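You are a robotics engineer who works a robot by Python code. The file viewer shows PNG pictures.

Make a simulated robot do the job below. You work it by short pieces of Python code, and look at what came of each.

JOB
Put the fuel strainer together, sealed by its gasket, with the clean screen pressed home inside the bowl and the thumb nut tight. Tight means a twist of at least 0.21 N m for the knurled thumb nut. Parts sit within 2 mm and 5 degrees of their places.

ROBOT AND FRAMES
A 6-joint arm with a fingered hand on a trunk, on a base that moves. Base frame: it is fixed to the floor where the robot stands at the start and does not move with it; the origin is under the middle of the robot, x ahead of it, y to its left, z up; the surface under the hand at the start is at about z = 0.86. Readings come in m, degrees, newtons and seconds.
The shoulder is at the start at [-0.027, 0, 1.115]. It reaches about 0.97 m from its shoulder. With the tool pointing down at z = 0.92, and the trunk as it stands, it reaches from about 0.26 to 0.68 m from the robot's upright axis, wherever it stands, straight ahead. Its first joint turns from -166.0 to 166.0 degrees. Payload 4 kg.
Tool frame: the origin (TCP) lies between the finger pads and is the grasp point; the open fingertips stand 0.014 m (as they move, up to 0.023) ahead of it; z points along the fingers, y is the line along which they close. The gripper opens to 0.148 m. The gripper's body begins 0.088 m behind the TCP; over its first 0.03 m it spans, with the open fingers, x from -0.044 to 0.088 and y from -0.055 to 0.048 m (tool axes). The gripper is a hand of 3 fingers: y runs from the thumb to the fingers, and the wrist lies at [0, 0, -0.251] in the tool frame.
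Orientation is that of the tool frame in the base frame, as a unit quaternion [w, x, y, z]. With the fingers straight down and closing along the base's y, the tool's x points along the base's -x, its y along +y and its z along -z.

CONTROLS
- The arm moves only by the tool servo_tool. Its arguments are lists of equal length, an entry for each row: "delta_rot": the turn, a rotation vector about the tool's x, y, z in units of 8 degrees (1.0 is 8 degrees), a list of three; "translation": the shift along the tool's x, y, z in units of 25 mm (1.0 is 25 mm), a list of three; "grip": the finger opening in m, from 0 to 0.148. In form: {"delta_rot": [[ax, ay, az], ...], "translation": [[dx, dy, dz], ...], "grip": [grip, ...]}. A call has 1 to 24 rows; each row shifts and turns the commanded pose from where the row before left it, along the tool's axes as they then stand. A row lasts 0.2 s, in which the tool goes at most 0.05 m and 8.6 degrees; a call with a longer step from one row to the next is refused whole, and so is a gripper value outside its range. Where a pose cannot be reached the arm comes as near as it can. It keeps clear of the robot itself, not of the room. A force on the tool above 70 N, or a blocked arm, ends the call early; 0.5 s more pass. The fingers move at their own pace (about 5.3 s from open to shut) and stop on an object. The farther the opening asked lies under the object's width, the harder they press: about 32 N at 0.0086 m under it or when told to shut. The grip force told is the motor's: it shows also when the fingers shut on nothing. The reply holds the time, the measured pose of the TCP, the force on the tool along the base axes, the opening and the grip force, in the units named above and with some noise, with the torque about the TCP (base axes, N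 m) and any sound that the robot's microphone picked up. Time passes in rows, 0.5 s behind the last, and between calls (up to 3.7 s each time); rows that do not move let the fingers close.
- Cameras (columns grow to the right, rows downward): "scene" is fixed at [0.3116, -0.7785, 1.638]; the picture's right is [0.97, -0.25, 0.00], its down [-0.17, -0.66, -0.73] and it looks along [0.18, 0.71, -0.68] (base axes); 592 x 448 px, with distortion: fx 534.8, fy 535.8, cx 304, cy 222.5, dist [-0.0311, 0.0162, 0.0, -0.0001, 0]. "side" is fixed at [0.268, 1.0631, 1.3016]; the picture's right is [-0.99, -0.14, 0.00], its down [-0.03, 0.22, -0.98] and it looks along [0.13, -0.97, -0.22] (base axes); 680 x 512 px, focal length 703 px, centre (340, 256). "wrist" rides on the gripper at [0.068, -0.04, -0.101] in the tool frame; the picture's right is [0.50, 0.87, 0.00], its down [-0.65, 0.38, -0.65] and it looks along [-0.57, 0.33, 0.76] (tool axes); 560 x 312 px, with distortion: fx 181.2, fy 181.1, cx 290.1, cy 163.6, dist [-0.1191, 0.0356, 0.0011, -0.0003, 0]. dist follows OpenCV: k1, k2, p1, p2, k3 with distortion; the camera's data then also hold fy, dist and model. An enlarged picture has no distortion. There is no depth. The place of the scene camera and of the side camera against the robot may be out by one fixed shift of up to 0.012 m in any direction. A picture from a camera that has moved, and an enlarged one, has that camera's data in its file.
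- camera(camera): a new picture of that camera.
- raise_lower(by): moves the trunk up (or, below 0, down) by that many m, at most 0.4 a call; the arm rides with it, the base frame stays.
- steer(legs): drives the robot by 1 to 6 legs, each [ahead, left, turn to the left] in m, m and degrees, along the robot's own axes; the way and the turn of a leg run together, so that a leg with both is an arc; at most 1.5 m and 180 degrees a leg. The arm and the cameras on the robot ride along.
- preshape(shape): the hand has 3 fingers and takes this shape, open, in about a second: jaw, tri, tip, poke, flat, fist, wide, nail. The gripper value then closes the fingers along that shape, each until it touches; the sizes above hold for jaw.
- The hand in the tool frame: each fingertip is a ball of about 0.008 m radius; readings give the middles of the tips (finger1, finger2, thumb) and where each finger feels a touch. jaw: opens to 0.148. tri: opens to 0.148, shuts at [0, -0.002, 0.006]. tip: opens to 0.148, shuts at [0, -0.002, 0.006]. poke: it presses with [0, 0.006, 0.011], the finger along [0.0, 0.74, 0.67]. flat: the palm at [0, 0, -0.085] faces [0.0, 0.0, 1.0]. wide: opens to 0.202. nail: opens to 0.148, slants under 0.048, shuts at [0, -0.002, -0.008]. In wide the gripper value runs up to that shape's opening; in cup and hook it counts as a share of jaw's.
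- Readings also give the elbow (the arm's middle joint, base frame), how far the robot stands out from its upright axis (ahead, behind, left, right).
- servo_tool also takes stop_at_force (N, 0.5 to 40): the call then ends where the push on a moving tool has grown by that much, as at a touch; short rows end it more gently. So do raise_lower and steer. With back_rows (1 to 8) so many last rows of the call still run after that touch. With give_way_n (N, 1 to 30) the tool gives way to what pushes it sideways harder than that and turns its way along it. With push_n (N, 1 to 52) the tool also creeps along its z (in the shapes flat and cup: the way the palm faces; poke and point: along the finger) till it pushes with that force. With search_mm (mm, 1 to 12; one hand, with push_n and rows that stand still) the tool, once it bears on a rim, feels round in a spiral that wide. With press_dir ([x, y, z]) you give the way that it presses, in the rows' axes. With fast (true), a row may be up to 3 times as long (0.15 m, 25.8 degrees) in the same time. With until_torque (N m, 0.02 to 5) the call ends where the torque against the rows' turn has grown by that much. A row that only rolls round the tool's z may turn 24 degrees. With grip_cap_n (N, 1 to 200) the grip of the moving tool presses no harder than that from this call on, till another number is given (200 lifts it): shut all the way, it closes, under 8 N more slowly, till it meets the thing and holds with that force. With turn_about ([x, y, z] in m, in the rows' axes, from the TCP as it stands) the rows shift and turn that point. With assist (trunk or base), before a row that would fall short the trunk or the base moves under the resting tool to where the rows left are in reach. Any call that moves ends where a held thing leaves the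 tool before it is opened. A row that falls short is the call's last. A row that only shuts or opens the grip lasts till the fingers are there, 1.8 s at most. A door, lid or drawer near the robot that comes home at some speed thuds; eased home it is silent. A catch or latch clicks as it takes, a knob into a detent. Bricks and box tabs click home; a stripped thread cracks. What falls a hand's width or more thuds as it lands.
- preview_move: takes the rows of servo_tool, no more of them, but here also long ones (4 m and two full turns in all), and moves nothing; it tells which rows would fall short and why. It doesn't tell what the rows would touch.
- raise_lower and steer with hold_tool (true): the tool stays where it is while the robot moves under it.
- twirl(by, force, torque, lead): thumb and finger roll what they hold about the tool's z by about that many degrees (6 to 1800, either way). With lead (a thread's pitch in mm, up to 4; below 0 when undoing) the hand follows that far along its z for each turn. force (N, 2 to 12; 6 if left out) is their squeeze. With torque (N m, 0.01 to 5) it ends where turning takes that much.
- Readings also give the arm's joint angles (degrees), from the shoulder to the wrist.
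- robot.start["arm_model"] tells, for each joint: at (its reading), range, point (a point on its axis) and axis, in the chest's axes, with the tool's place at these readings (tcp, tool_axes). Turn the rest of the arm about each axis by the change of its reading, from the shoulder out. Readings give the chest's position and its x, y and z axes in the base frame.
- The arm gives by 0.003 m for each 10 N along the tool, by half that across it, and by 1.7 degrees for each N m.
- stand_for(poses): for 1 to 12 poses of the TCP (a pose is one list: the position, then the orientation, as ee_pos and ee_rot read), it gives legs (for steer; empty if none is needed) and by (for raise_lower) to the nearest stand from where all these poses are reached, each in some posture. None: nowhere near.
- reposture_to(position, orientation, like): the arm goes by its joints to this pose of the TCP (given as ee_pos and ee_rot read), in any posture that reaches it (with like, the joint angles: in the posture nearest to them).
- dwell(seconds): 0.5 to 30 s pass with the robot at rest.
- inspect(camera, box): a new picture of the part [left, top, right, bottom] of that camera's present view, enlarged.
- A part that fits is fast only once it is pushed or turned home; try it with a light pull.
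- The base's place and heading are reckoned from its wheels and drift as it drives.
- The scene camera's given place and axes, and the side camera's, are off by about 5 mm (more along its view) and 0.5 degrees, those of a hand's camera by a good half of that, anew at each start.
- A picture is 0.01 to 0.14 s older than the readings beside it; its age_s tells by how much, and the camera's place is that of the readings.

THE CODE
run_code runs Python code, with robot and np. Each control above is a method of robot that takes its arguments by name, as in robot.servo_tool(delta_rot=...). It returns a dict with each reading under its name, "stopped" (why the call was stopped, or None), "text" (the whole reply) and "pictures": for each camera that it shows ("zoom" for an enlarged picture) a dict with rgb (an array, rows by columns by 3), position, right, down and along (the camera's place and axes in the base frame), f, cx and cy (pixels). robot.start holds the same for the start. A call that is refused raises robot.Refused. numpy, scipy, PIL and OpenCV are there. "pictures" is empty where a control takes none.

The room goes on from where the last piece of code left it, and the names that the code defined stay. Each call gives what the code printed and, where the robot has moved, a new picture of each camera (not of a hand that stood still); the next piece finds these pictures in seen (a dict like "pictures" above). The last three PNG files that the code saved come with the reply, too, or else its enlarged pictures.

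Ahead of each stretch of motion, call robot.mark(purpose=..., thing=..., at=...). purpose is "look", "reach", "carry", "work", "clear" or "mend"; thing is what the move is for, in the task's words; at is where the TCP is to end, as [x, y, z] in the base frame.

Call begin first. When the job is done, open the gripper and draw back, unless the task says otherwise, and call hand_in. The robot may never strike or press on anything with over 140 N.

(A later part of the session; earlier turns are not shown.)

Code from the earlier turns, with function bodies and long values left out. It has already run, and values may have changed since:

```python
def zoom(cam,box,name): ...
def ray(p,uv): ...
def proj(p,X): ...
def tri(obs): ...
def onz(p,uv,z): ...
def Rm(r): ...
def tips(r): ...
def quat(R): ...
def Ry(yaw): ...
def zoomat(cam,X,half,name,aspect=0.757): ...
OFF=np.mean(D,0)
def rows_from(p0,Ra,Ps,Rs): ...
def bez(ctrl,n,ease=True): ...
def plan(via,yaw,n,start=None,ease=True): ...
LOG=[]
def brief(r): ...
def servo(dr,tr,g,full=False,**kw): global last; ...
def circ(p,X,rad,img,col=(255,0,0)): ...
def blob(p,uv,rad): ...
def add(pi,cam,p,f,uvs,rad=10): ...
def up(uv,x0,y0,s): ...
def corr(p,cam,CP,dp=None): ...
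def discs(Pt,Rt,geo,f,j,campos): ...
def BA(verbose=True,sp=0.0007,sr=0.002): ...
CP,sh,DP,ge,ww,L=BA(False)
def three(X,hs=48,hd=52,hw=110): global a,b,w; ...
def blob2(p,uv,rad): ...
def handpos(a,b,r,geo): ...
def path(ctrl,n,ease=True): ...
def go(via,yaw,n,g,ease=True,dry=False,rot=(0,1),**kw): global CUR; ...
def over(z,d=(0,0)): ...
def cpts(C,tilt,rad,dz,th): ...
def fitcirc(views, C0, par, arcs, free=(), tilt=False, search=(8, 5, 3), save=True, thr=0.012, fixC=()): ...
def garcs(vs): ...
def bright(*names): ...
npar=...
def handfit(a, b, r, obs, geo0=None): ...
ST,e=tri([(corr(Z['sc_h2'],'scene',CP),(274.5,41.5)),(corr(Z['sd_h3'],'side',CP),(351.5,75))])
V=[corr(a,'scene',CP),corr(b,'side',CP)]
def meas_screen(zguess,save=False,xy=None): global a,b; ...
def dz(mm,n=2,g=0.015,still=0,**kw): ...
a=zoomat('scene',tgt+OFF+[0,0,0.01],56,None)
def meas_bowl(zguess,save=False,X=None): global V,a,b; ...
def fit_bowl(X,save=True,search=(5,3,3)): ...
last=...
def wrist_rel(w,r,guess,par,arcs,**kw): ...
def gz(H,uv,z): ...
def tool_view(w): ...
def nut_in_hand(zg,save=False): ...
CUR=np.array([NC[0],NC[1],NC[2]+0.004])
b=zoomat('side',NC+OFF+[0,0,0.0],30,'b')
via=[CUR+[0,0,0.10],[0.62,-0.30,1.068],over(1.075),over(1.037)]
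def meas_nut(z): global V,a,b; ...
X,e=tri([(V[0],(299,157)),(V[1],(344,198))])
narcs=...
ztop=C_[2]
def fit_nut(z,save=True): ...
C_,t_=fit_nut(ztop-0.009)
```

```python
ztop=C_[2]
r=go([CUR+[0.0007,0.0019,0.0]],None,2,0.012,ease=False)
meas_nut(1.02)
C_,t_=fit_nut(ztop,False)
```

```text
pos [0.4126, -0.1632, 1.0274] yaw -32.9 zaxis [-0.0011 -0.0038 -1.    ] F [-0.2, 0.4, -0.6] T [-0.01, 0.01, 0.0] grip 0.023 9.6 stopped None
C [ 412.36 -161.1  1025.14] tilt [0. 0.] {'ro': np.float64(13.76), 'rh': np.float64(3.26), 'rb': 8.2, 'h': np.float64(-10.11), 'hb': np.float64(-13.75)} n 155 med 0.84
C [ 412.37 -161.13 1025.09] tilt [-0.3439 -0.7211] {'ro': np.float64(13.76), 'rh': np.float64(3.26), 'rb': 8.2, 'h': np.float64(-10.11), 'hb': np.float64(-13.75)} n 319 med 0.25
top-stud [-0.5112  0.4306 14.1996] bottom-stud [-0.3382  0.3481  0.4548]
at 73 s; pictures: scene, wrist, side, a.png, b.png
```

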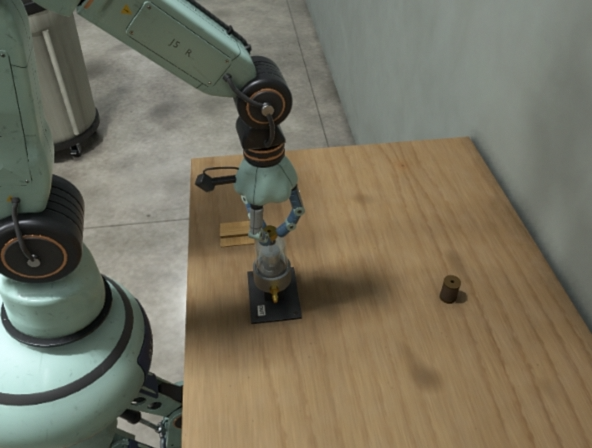

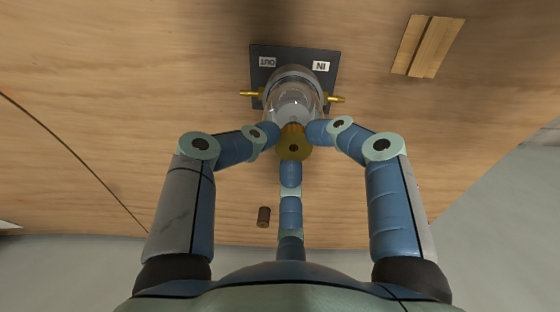

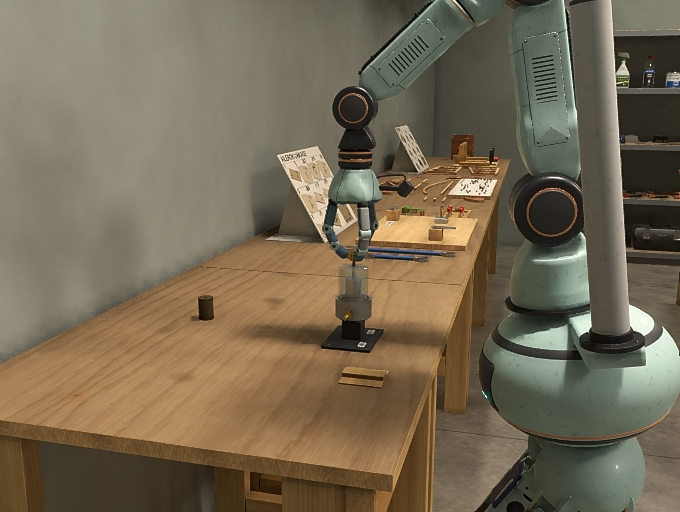

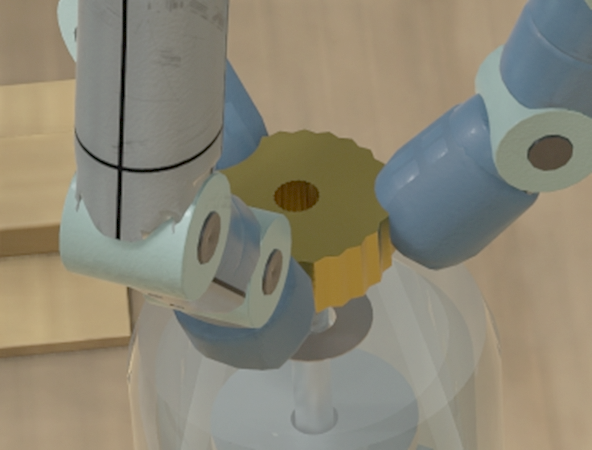

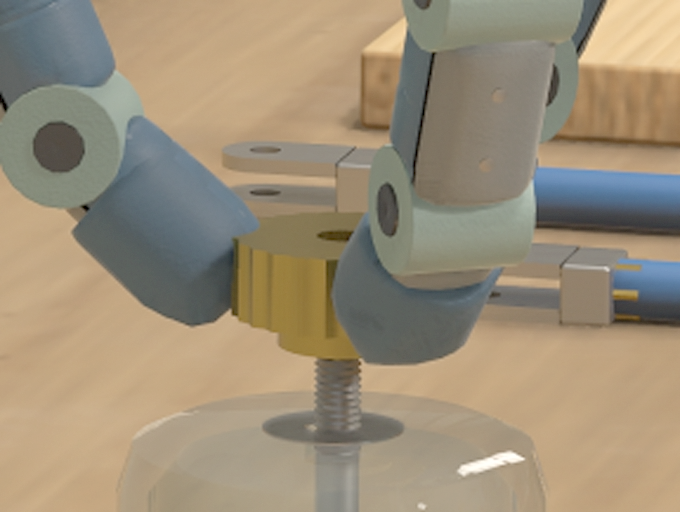

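```python
ztop=C_[2];zb=last['ee_pos'][2]
r=servo([[0,0,0]]*5,[[0,0,0]]*5,0.012,push_n=3,full=True)
meas_nut(1.018)
C_,t_=fit_nut(ztop+r['ee_pos'][2]-zb,False)
nut_in_hand(-0.0035);
```

```text
time: 74.0
ee_pos: [0.413, -0.1618, 1.0235]
ee_rot: [-0.001, 0.283, 0.959, -0.002]
contact_force: [0.4, 0.9, -0.7]
mean force: [0.02, -0.21, -0.38]
ft_torque: [-0.01, -0.02, -0.02]
grip_width: 0.023
grasp_force: 10.3
shape: tip
fingertips: [[0.0168, 0.0091, 0.0044], [-0.0154, 0.0092, 0.0058], [-0.0007, -0.018, 0.0054]]
touch: [[0.0123, 0.0069, 0.0047], [-0.0109, 0.0071, 0.0049], [0.0015, -0.0117, 0.0052]]
joint angles: [-0.4, -5.8, 0.0, 131.7, -0.3, 46.0, -56.5]
elbow: [0.1382, -0.1656, 1.4843]
joints allow a turn about the tool's z of: [230.0, -110.0]
trunk travel left (down, up): [-0.265, 0.051]
robot x, y, heading: [0.1153, -0.1627, -0.2]
stands out: [0.362, 0.284, 0.357, 0.26]
chest position: [0.0538, -0.1637, 1.1185]
chest axes: [[0.9899, -0.0018, -0.1418], [0.0018, 1.0, 0.0], [0.1418, -0.0003, 0.9899]]
C [ 412.47 -161.34 1021.27] tilt [0. 0.] {'ro': np.float64(13.76), 'rh': np.float64(3.26), 'rb': 8.2, 'h': np.float64(-10.11), 'hb': np.float64(-13.75)} n 153 med 0.77
C [ 412.48 -161.34 1021.23] tilt [-0.3562 -0.6127] {'ro': np.float64(13.76), 'rh': np.float64(3.26), 'rb': 8.2, 'h': np.float64(-10.11), 'hb': np.float64(-13.75)} n 321 med 0.22
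top-stud [-0.4042  0.2231 10.3391] bottom-stud [-0.2572  0.1376 -3.4061]
C [-0.53 -0.42 -3.19] tilt [0. 0.] {'ro': np.float64(13.76), 'rh': np.float64(3.26), 'rb': 8.2, 'h': np.float64(-10.11), 'hb': np.float64(-13.75)} n 227 med 0.2
C [-0.09 -0.16 -3.88] tilt [ 0.5458 -1.3399] {'ro': np.float64(13.76), 'rh': np.float64(3.26), 'rb': 8.2, 'h': np.float64(-10.11), 'hb': np.float64(-13.75)} n 221 med 0.09
at 74 s; pictures: scene, wrist, side, a.png, b.png, w.png
```

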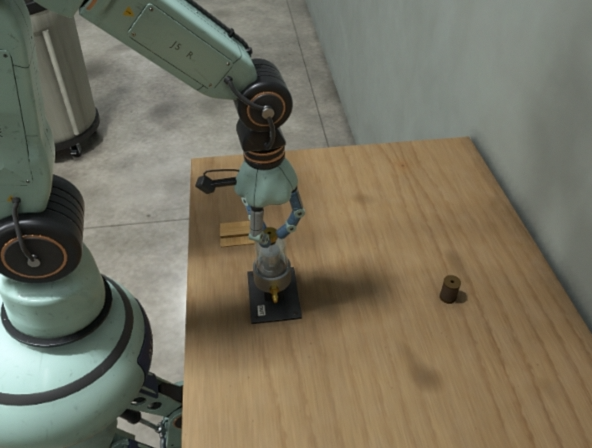

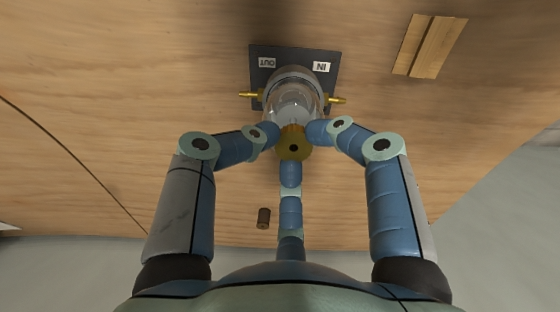

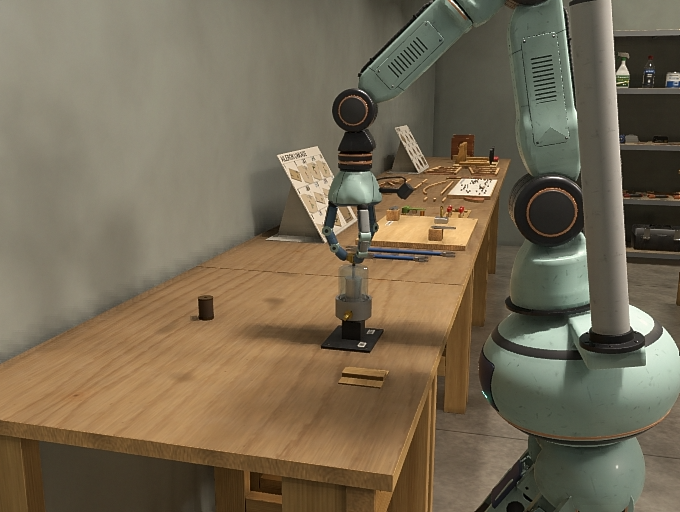

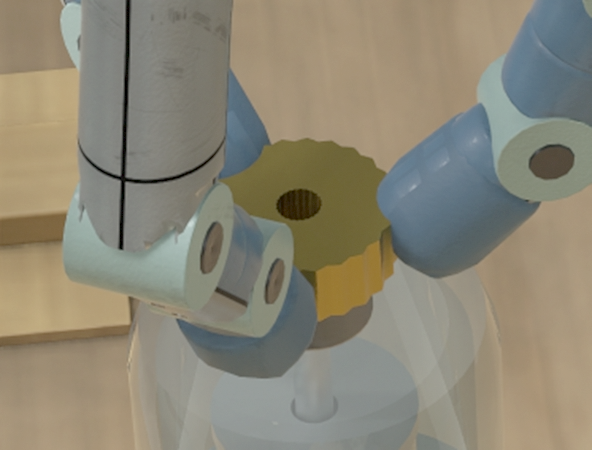

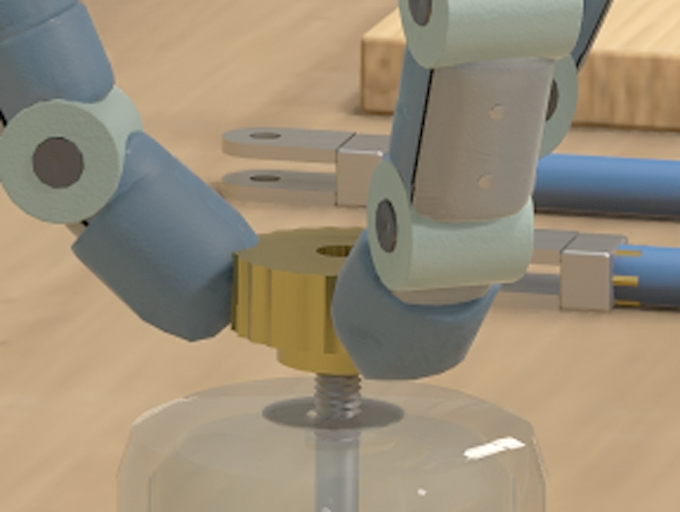

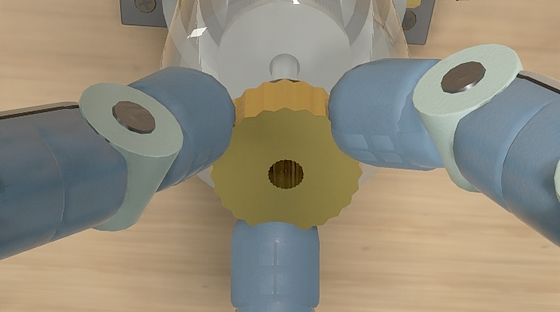

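```python
ztop=C_[2];zb=last['ee_pos'][2]
robot.mark(purpose='work',thing='thumb nut',at=[float(ST[0]),float(ST[1]),1.017])
r=servo([[0,0,0]]*8,[[0,0,0]]*8,0.012,push_n=3,full=True)
meas_nut(1.016)
C_,t_=fit_nut(ztop+r['ee_pos'][2]-zb,False)
nut_in_hand(-0.0035);
```

```text
time: 75.7
ee_pos: [0.4136, -0.1626, 1.021]
ee_rot: [0.0, 0.283, 0.959, -0.002]
contact_force: [-0.5, 0.0, 3.1]
mean force: [0.28, -0.19, 1.33]
ft_torque: [0.02, 0.01, -0.02]
grip_width: 0.0231
grasp_force: 10.1
shape: tip
fingertips: [[0.0168, 0.0091, 0.0044], [-0.0154, 0.0092, 0.0058], [-0.0007, -0.018, 0.0054]]
touch: [[0.0123, 0.007, 0.0049], [-0.0123, 0.0074, 0.0049], [0.0018, -0.0119, 0.0048]]
joint angles: [-0.4, -5.5, 0.0, 131.9, -0.2, 45.4, -56.5]
elbow: [0.1361, -0.1644, 1.4896]
joints allow a turn about the tool's z of: [230.0, -110.0]
trunk travel left (down, up): [-0.265, 0.051]
robot x, y, heading: [0.1153, -0.1627, -0.2]
stands out: [0.362, 0.284, 0.357, 0.26]
chest position: [0.0537, -0.1637, 1.1185]
chest axes: [[0.9899, -0.0017, -0.1417], [0.0018, 1.0, 0.0], [0.1417, -0.0003, 0.9899]]
C [ 412.82 -161.3  1018.89] tilt [0. 0.] {'ro': np.float64(13.76), 'rh': np.float64(3.26), 'rb': 8.2, 'h': np.float64(-10.11), 'hb': np.float64(-13.75)} n 146 med 0.7
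C [ 412.85 -161.33 1018.9 ] tilt [ 0.0391 -0.1811] {'ro': np.float64(13.76), 'rh': np.float64(3.26), 'rb': 8.2, 'h': np.float64(-10.11), 'hb': np.float64(-13.75)} n 322 med 0.23
top-stud [-0.0296  0.228   8.0084] bottom-stud [ 0.0139  0.2374 -5.7377]
C [-0.32 -0.3  -3.02] tilt [0. 0.] {'ro': np.float64(13.76), 'rh': np.float64(3.26), 'rb': 8.2, 'h': np.float64(-10.11), 'hb': np.float64(-13.75)} n 227 med 0.02
C [ 0.   -0.11 -3.54] tilt [ 0.5169 -0.9042] {'ro': np.float64(13.76), 'rh': np.float64(3.26), 'rb': 8.2, 'h': np.float64(-10.11), 'hb': np.float64(-13.75)} n 223 med 0.09
at 76 s; pictures: scene, wrist, side, a.png, b.png, w.png
```

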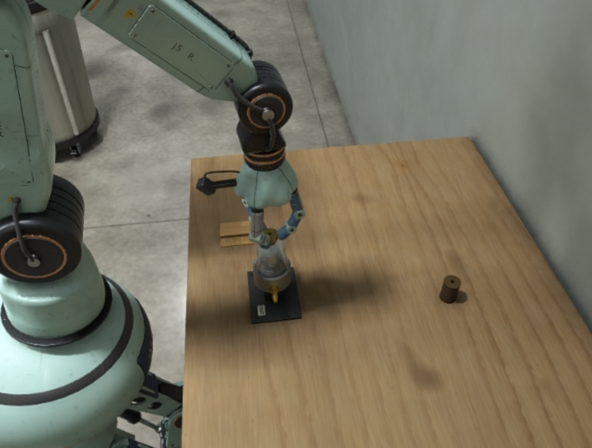

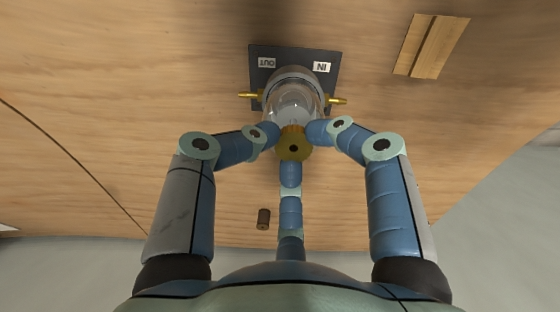

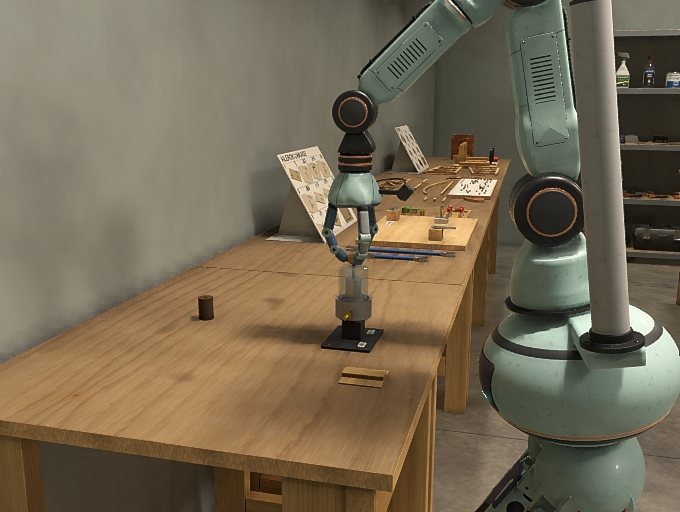

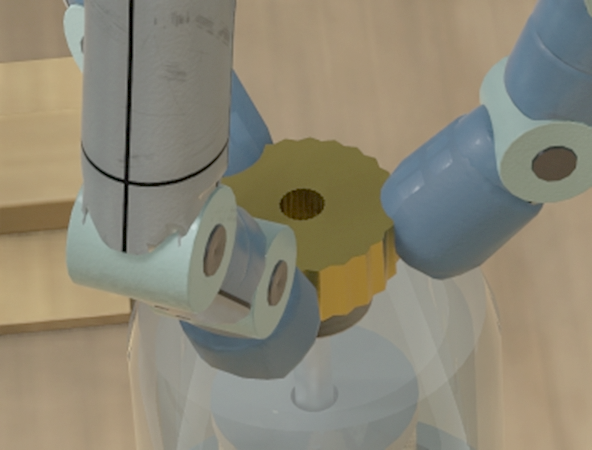

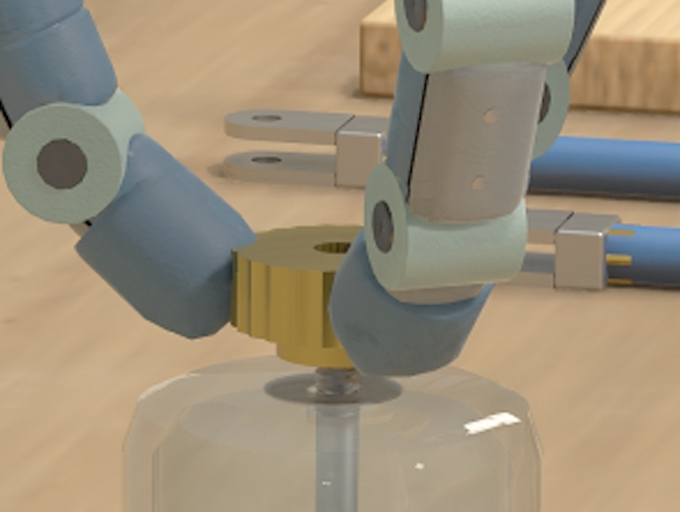

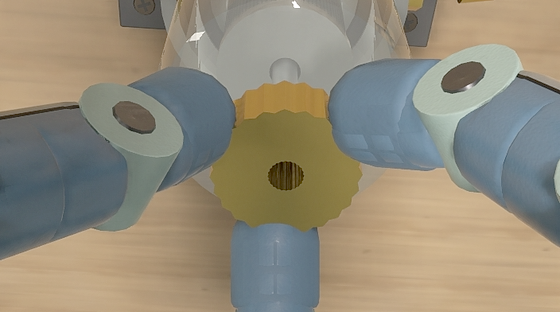

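```python
ztop=C_[2];zb=last['ee_pos'][2]
r=robot.twirl(by=720,force=6,torque=0.12,lead=1.0);last=r;print(r['text'])
meas_nut(1.014)
C_,t_=fit_nut(ztop+r['ee_pos'][2]-zb,False)
nut_in_hand(-0.0035);
```

```text
time: 108.4
ee_pos: [0.413, -0.1607, 1.0184]
ee_rot: [0.0, 0.958, -0.287, -0.003]
contact_force: [-0.5, 0.0, -0.5]
mean force: [-0.16, 0.0, 0.24]
ft_torque: [0.02, 0.0, 0.0]
grip_width: 0.032
grasp_force: 0.0
shape: tip
fingertips: [[0.0213, 0.012, 0.0058], [-0.0215, 0.0133, 0.0076], [0.0002, -0.0237, 0.0052]]
joint angles: [-0.6, -4.9, 0.0, 131.8, 0.0, 45.2, 123.8]
elbow: [0.1434, -0.1637, 1.4835]
trunk travel left (down, up): [-0.265, 0.051]
robot x, y, heading: [0.1153, -0.1627, -0.2]
stands out: [0.411, 0.284, 0.357, 0.26]
chest position: [0.0538, -0.1637, 1.1185]
chest axes: [[0.9899, -0.0018, -0.1418], [0.0018, 1.0, 0.0], [0.1418, -0.0003, 0.9899]]
fingers rolled: 720.0
strokes: 5
C [ 412.95 -161.38 1016.96] tilt [0. 0.] {'ro': np.float64(13.76), 'rh': np.float64(3.26), 'rb': 8.2, 'h': np.float64(-10.11), 'hb': np.float64(-13.75)} n 133 med 1.72
C [ 412.85 -161.36 1016.94] tilt [0.1474 0.6565] {'ro': np.float64(13.76), 'rh': np.float64(3.26), 'rb': 8.2, 'h': np.float64(-10.11), 'hb': np.float64(-13.75)} n 279 med 0.16
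top-stud [-0.033   0.197   6.0445] bottom-stud [-0.1905  0.2324 -7.7007]
C [ 0.52 -1.01 -2.32] tilt [0. 0.] {'ro': np.float64(13.76), 'rh': np.float64(3.26), 'rb': 8.2, 'h': np.float64(-10.11), 'hb': np.float64(-13.75)} n 239 med 0.05
C [ 0.61 -0.95 -2.47] tilt [ 0.0281 -0.125 ] {'ro': np.float64(13.76), 'rh': np.float64(3.26), 'rb': 8.2, 'h': np.float64(-10.11), 'hb': np.float64(-13.75)} n 241 med 0.21
at 108 s; pictures: scene, wrist, side, a.png, b.png, w.png
```

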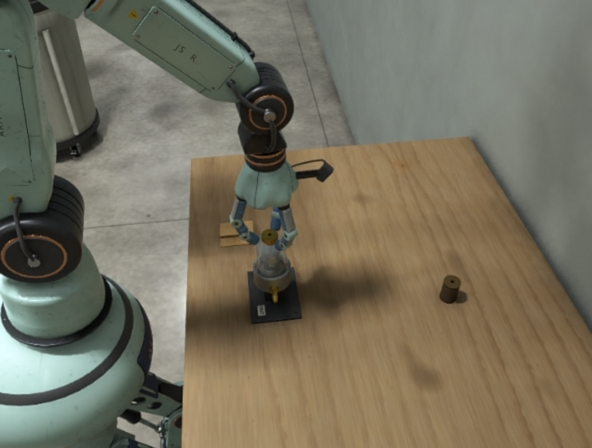

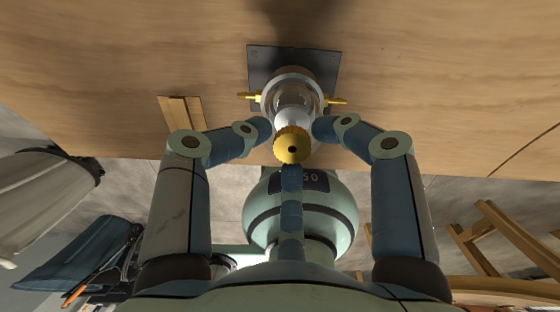

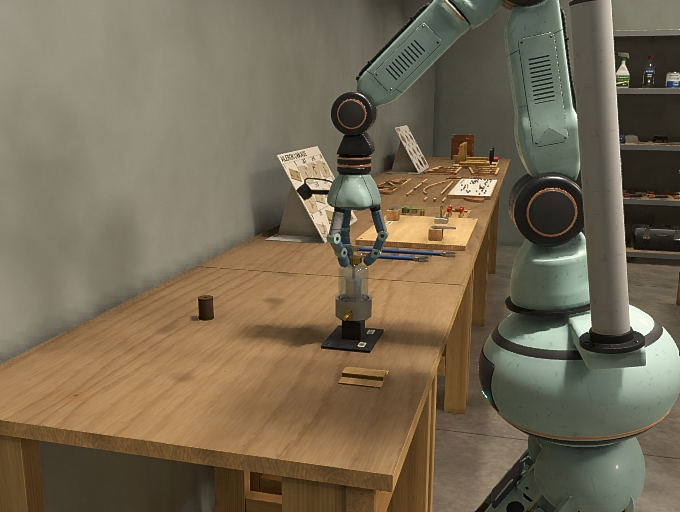

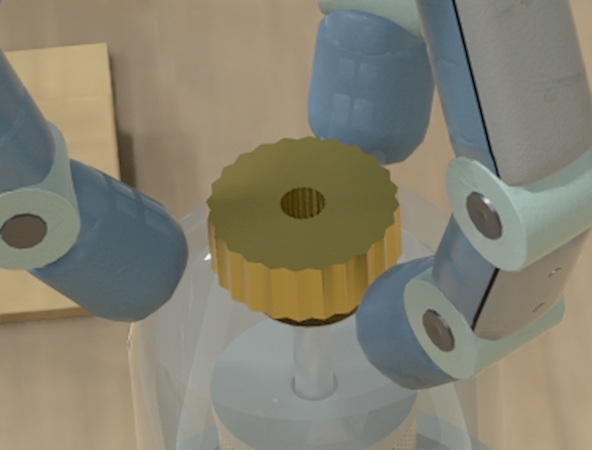

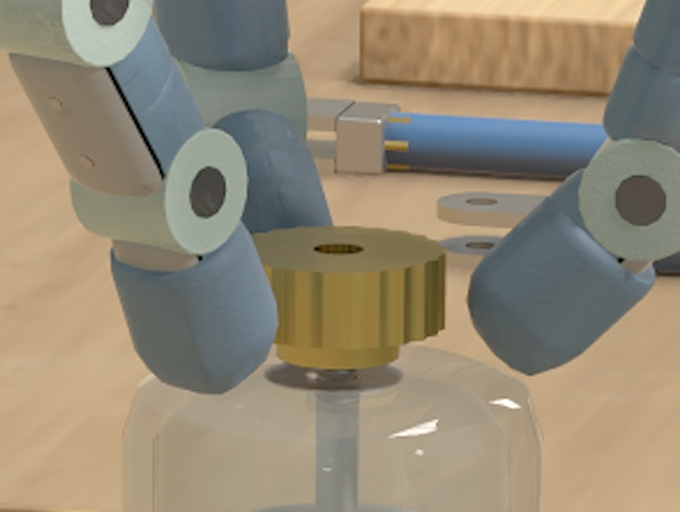

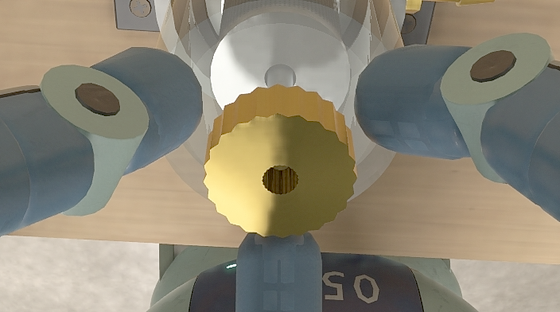

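```python
ztop=C_[2];zb=last['ee_pos'][2]
r=robot.twirl(by=1260,force=6,torque=0.12,lead=0.6);last=r;print(r['text'])
meas_nut(1.012)
narcs2=[x for v in (0,1) for x in ((v,'ro',0.,-180,180,0),(v,'rh',0.,-180,180,1))]
def fit_nut2(z):
    C_,t_,_=fitcirc(V,[0.41285,-0.16135,z],npar,narcs2,search=(6,4,3),thr=0.006,save=False)
    print('nut top above stud top',(C_[2]-ST[2])*1e3);return C_
C_=fit_nut2(1.0139)
nut_in_hand(-0.0035);
```

```text
time: 179.0
ee_pos: [0.4136, -0.1625, 1.0149]
ee_rot: [-0.006, 0.904, 0.427, -0.007]
contact_force: [0.7, -0.8, 0.3]
mean force: [0.21, -0.48, 0.31]
ft_torque: [-0.01, 0.0, 0.01]
grip_width: 0.0314
grasp_force: 0.1
shape: tip
fingertips: [[0.0198, 0.0106, 0.0054], [-0.0186, 0.0124, 0.0053], [0.0001, -0.0227, 0.0059]]
joint angles: [-0.3, -4.1, 0.0, 131.5, 0.1, 45.4, 39.5]
elbow: [0.1527, -0.1654, 1.4844]
trunk travel left (down, up): [-0.265, 0.051]
robot x, y, heading: [0.1153, -0.1627, -0.2]
stands out: [0.366, 0.284, 0.357, 0.26]
chest position: [0.0538, -0.1637, 1.1185]
chest axes: [[0.9899, -0.0018, -0.1418], [0.0018, 1.0, 0.0], [0.1418, -0.0002, 0.9899]]
fingers rolled: 1168.0
strokes: 9
stopped: the twist at the wrist rose to the torque asked for
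C [ 412.91 -161.27 1013.78] tilt [0. 0.] {'ro': np.float64(13.76), 'rh': np.float64(3.26), 'rb': 8.2, 'h': np.float64(-10.11), 'hb': np.float64(-13.75)} n 325 med 0.31
nut top above stud top 2.882794828309887
C [-0.45 -2.74 -1.93] tilt [0. 0.] {'ro': np.float64(13.76), 'rh': np.float64(3.26), 'rb': 8.2, 'h': np.float64(-10.11), 'hb': np.float64(-13.75)} n 233 med 0.5
C [-0.09 -2.55 -2.5 ] tilt [ 1.0988 -0.202 ] {'ro': np.float64(13.76), 'rh': np.float64(3.26), 'rb': 8.2, 'h': np.float64(-10.11), 'hb': np.float64(-13.75)} n 211 med 0.33
at 179 s; pictures: scene, wrist, side, a.png, b.png, w.png
```

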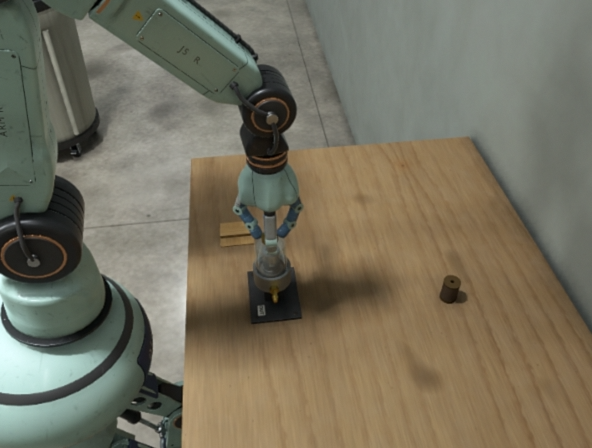

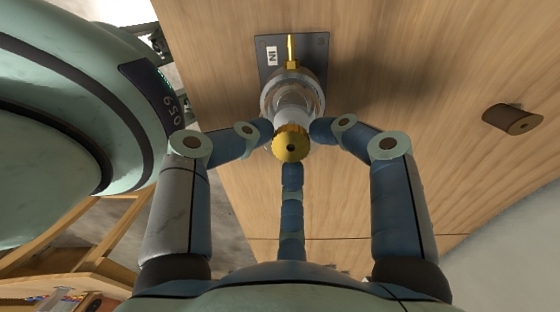

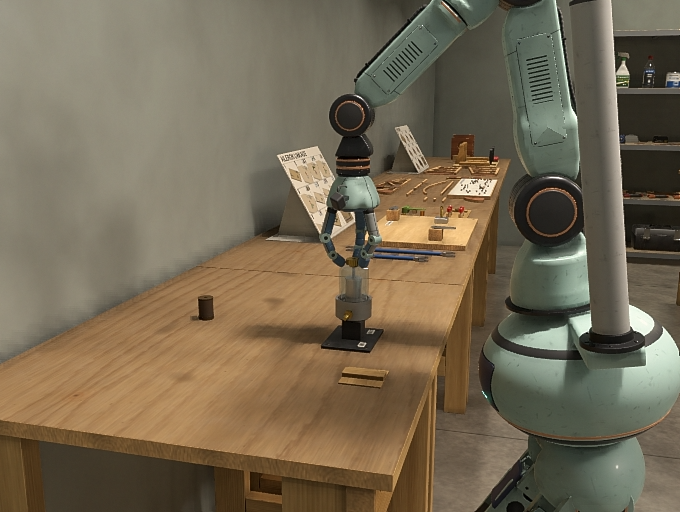

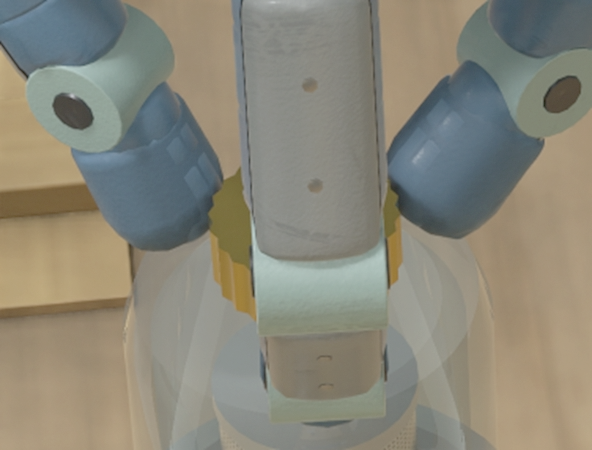

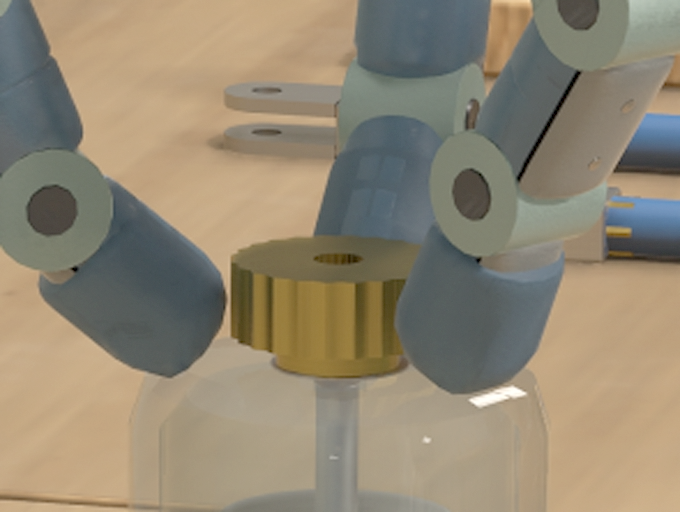

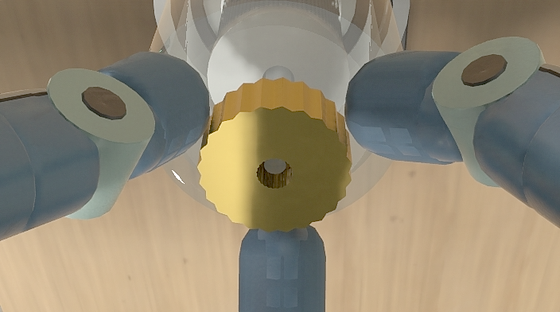

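```python
R=Rm(last);yaw=np.degrees(np.arctan2(-R[0,1],R[1,1]));print(yaw,R[:,2])
CUR=np.array(last['ee_pos'])
robot.mark(purpose='work',thing='thumb nut',at=[float(ST[0]),float(ST[1]),1.016])
r=go([CUR+R@np.array([0.0002,-0.0024,-0.0004])],yaw,2,0.0314,ease=False)
C,t=nut_in_hand(-0.003)
if np.linalg.norm(C[:2])<0.0015 and -0.0042<C[2]<-0.0018:
    r=servo([[0,0,0]]*3,[[0,0,0]]*3,0.012,grip_cap_n=22,full=True)
    nut_in_hand(-0.003)
meas_nut(1.012)
```

```text
-129.43667381475524 [-0.0178  0.0049 -0.9998]
pos [0.4119, -0.1607, 1.0153] yaw -129.4 zaxis [-0.0045  0.0001 -1.    ] F [-0.4, -0.3, -0.4] T [0.02, 0.03, 0.03] grip 0.0315 0.1 stopped None
C [-0.46 -0.14 -1.67] tilt [0. 0.] {'ro': np.float64(13.76), 'rh': np.float64(3.26), 'rb': 8.2, 'h': np.float64(-10.11), 'hb': np.float64(-13.75)} n 231 med 0.7
C [-0.5  -0.14 -1.65] tilt [-0.286  -0.2676] {'ro': np.float64(13.76), 'rh': np.float64(3.26), 'rb': 8.2, 'h': np.float64(-10.11), 'hb': np.float64(-13.75)} n 188 med 0.41
at 180 s; pictures: scene, wrist, side, w.png, a.png, b.png
```

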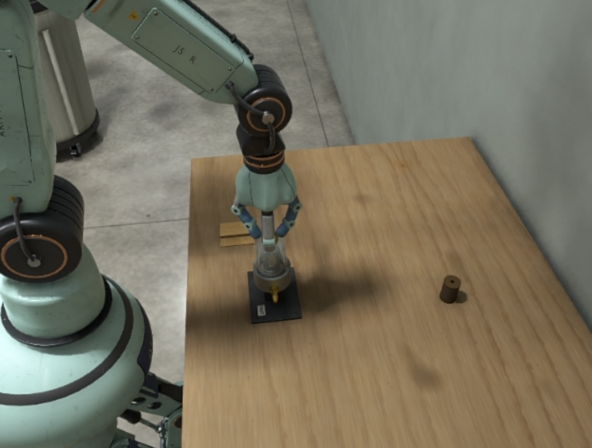

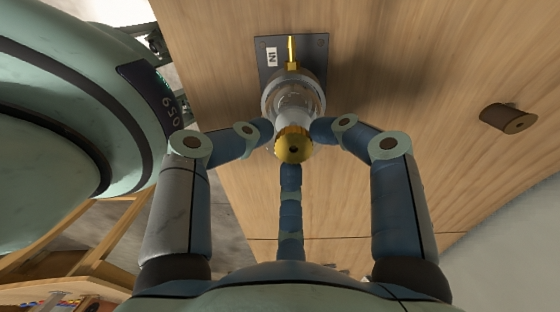

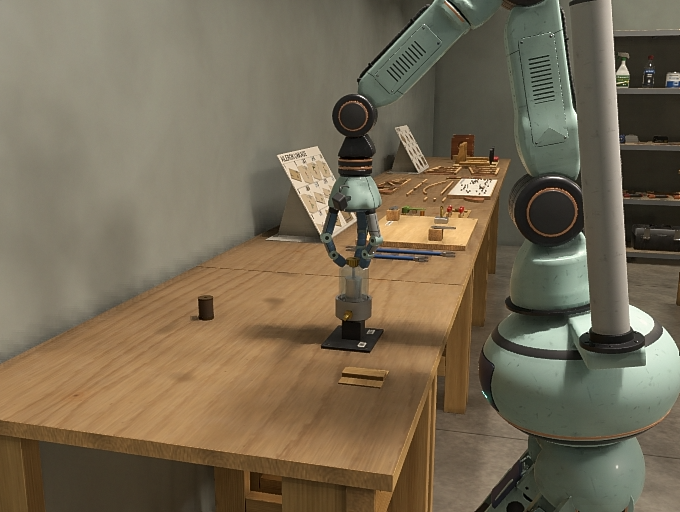

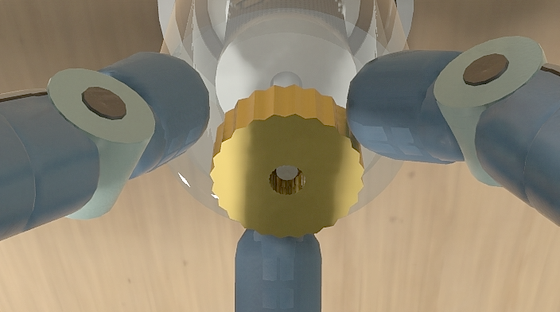

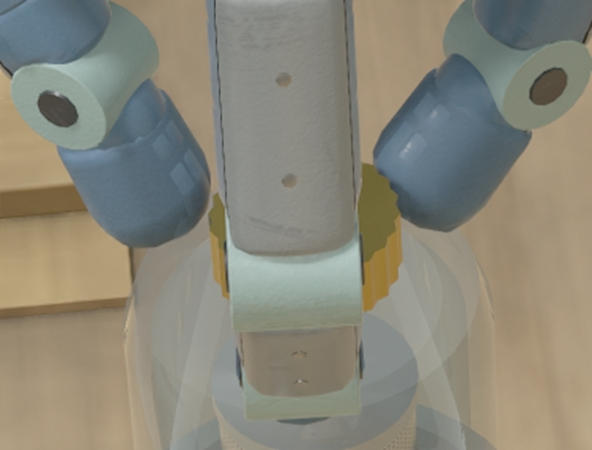

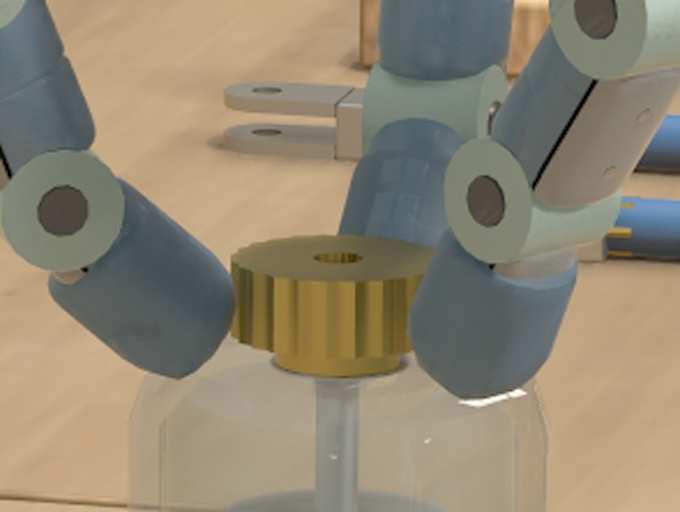

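```python
r=servo([[0,0,0]]*4,[[0,0,-1.0/25]]+[[0,0,0]]*3,[0.028,0.012,0.012,0.012],grip_cap_n=22,full=True)
nut_in_hand(-0.003)
meas_nut(1.012)
```

```text
time: 181.5
ee_pos: [0.4121, -0.1609, 1.0158]
ee_rot: [-0.001, 0.904, 0.427, -0.002]
contact_force: [0.5, -0.9, -0.1]
mean force: [-0.34, -0.46, 0.09]
ft_torque: [0.0, -0.02, 0.0]
grip_width: 0.0239
grasp_force: 15.5
shape: tip
fingertips: [[0.0169, 0.0102, 0.0044], [-0.0161, 0.009, 0.0047], [0.0006, -0.0167, 0.0048]]
touch: [[0.013, 0.0071, 0.0062], [-0.0113, 0.0082, 0.0054], [0.0012, -0.0118, 0.0047]]
joint angles: [-0.7, -4.9, 0.0, 132.4, -0.2, 44.5, 40.2]
elbow: [0.1443, -0.1638, 1.4853]
joints allow a turn about the tool's z of: [130.0, -210.0]
trunk travel left (down, up): [-0.265, 0.051]
robot x, y, heading: [0.1153, -0.1627, -0.2]
stands out: [0.361, 0.284, 0.357, 0.26]
chest position: [0.0538, -0.1638, 1.1185]
chest axes: [[0.9899, -0.0018, -0.1419], [0.0018, 1.0, 0.0001], [0.1419, -0.0003, 0.9899]]
C [-0.29 -0.32 -2.66] tilt [0. 0.] {'ro': np.float64(13.76), 'rh': np.float64(3.26), 'rb': 8.2, 'h': np.float64(-10.11), 'hb': np.float64(-13.75)} n 204 med 0.63
C [ 0.24 -0.03 -3.5 ] tilt [ 1.1126 -0.975 ] {'ro': np.float64(13.76), 'rh': np.float64(3.26), 'rb': 8.2, 'h': np.float64(-10.11), 'hb': np.float64(-13.75)} n 190 med 0.47
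at 182 s; pictures: scene, wrist, side, w.png, a.png, b.png
```

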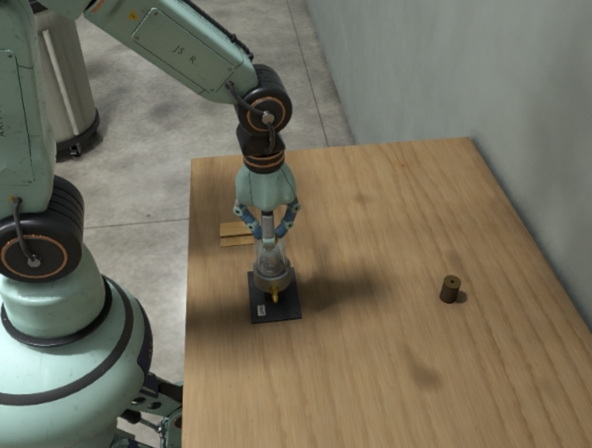

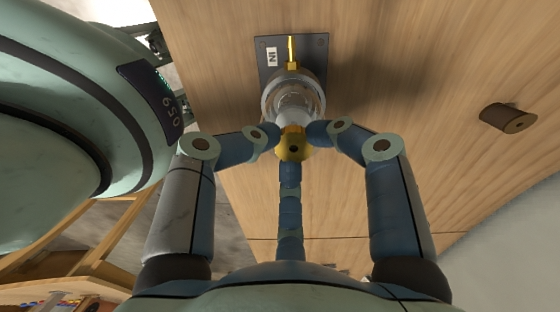

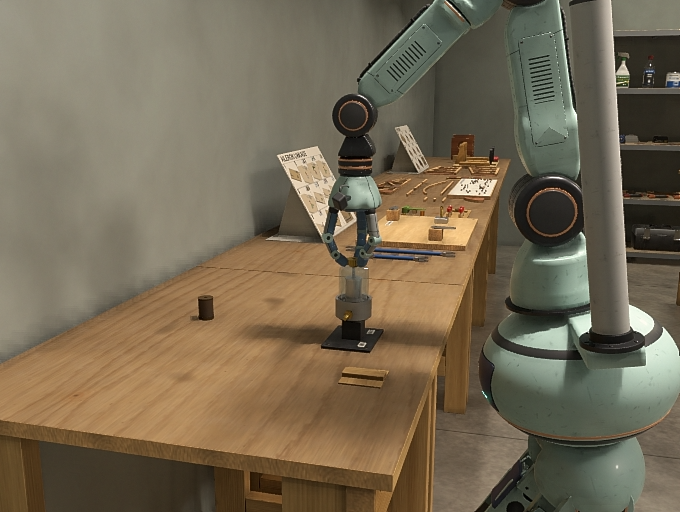

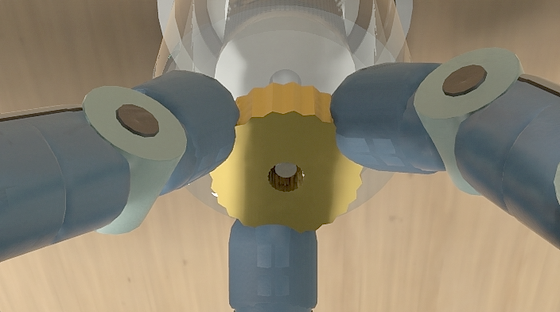

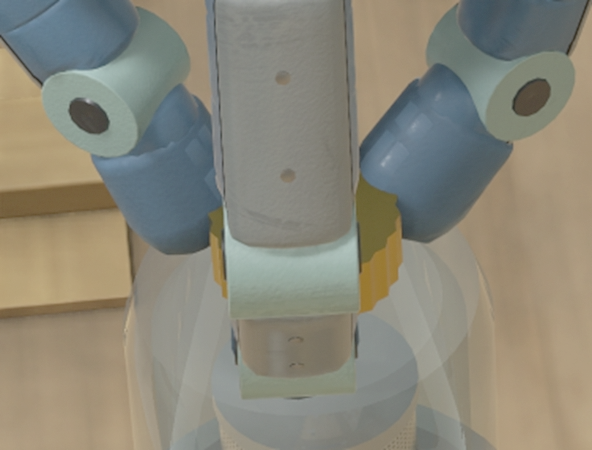

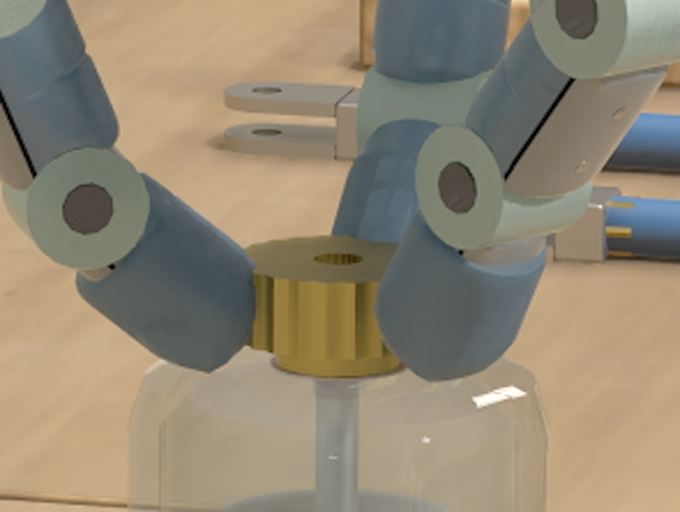

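```python
w_before=robot.inspect(camera='wrist',box=[222,105,362,183])['pictures']['zoom']
r=servo([[0,0,3/8]]*24,[[0,0,0]]*24,0.012,until_torque=0.28,full=True)
brief(r)
nut_in_hand(-0.003)
meas_nut(1.012)
C_=fit_nut2(1.0137)
```

```text
time: 187.1
ee_pos: [0.4121, -0.1599, 1.0138]
ee_rot: [0.002, 0.991, 0.132, -0.002]
contact_force: [-0.9, 0.8, -0.8]
ft_torque: [-0.02, 0.0, 0.27]
grip_width: 0.0235
grasp_force: 21.9
shape: tip
fingertips: [[0.0165, 0.01, 0.0043], [-0.0149, 0.009, 0.0054], [0.0006, -0.0167, 0.0048]]
touch: [[0.0127, 0.0063, 0.0049], [-0.0094, 0.0076, 0.0052], [0.0015, -0.0116, 0.0051]]
joint angles: [-1.0, -5.0, 0.0, 132.5, -0.5, 44.4, 76.2]
elbow: [0.1444, -0.1643, 1.4882]
joints allow a turn about the tool's z of: [90.0, -250.0]
trunk travel left (down, up): [-0.265, 0.051]
robot x, y, heading: [0.1153, -0.1628, -0.2]
stands out: [0.381, 0.284, 0.357, 0.26]
chest position: [0.0538, -0.1637, 1.1185]
chest axes: [[0.9899, -0.0018, -0.1417], [0.0018, 1.0, -0.0001], [0.1417, -0.0002, 0.9899]]
stopped in row 13: the torque grew by the amount asked; the commanded pose is now the measured one
pos [0.4121, -0.1599, 1.0138] yaw -164.8 zaxis [-0.0034 -0.0045 -1.    ] F [-0.9, 0.8, -0.8] T [-0.02, 0.0, 0.27] grip 0.0235 21.9 stopped stopped in row 13: the torque grew by the amount asked; the commanded pose is now the measured one
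C [-0.71  0.29 -2.99] tilt [0. 0.] {'ro': np.float64(13.76), 'rh': np.float64(3.26), 'rb': 8.2, 'h': np.float64(-10.11), 'hb': np.float64(-13.75)} n 218 med 0.31
C [-0.58  0.36 -3.22] tilt [ 0.4609 -0.2263] {'ro': np.float64(13.76), 'rh': np.float64(3.26), 'rb': 8.2, 'h': np.float64(-10.11), 'hb': np.float64(-13.75)} n 200 med 0.25
C [ 412.86 -161.46 1013.66] tilt [0. 0.] {'ro': np.float64(13.76), 'rh': np.float64(3.26), 'rb': 8.2, 'h': np.float64(-10.11), 'hb': np.float64(-13.75)} n 281 med 0.77
nut top above stud top 2.7661851574114493
at 187 s; pictures: scene, wrist, side, w.png, a.png, b.png
```

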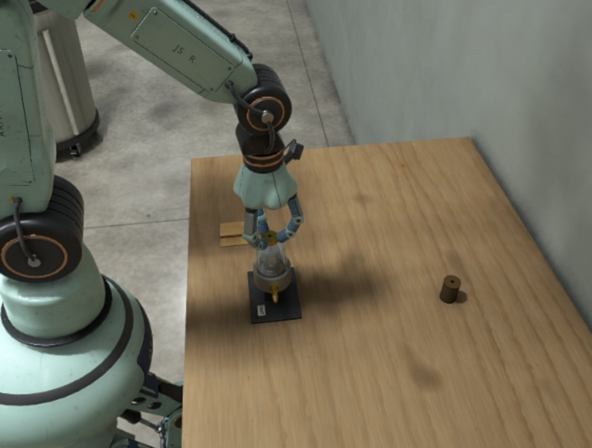

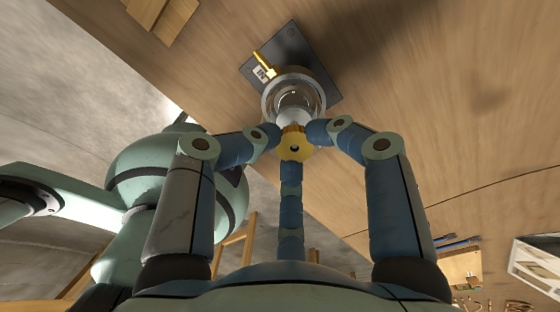

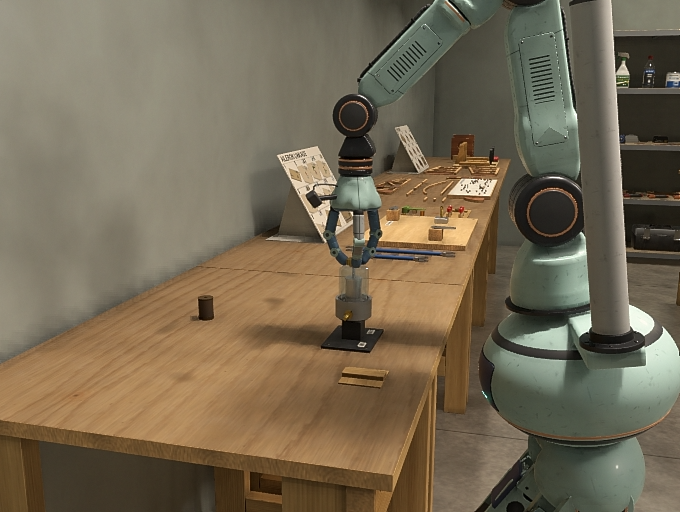

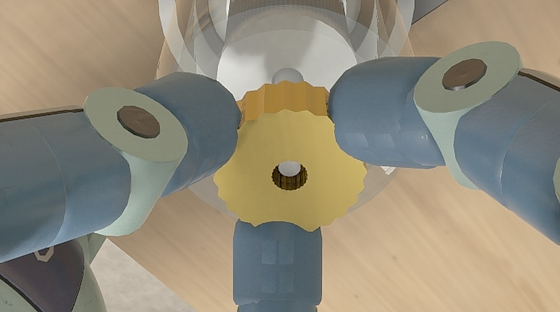

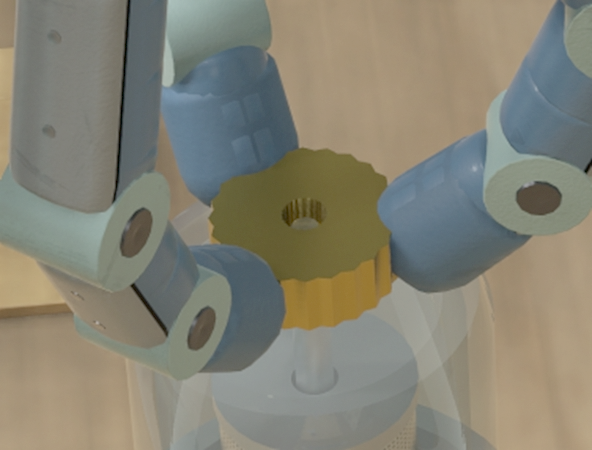

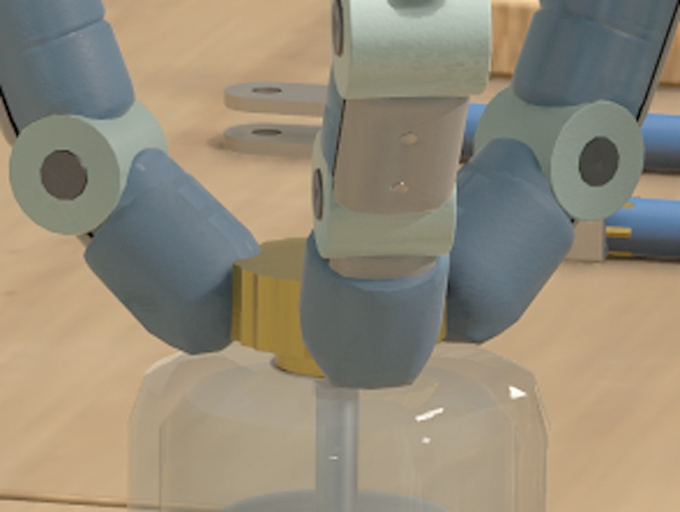

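```python
tq=[robot.dwell(seconds=0.5)['ft_torque'][2] for i in range(4)];print(tq,np.mean(tq))
print('unloaded mean',np.mean([x['ft_torque'][2] for x in LOG[:-1]]),np.std([x['ft_torque'][2] for x in LOG[:-1]]))
```

```text
[0.24, 0.29, 0.26, 0.23] 0.255
unloaded mean 0.005757575757575757 0.02399877560390707
at 189 s; pictures: scene, wrist, side
```

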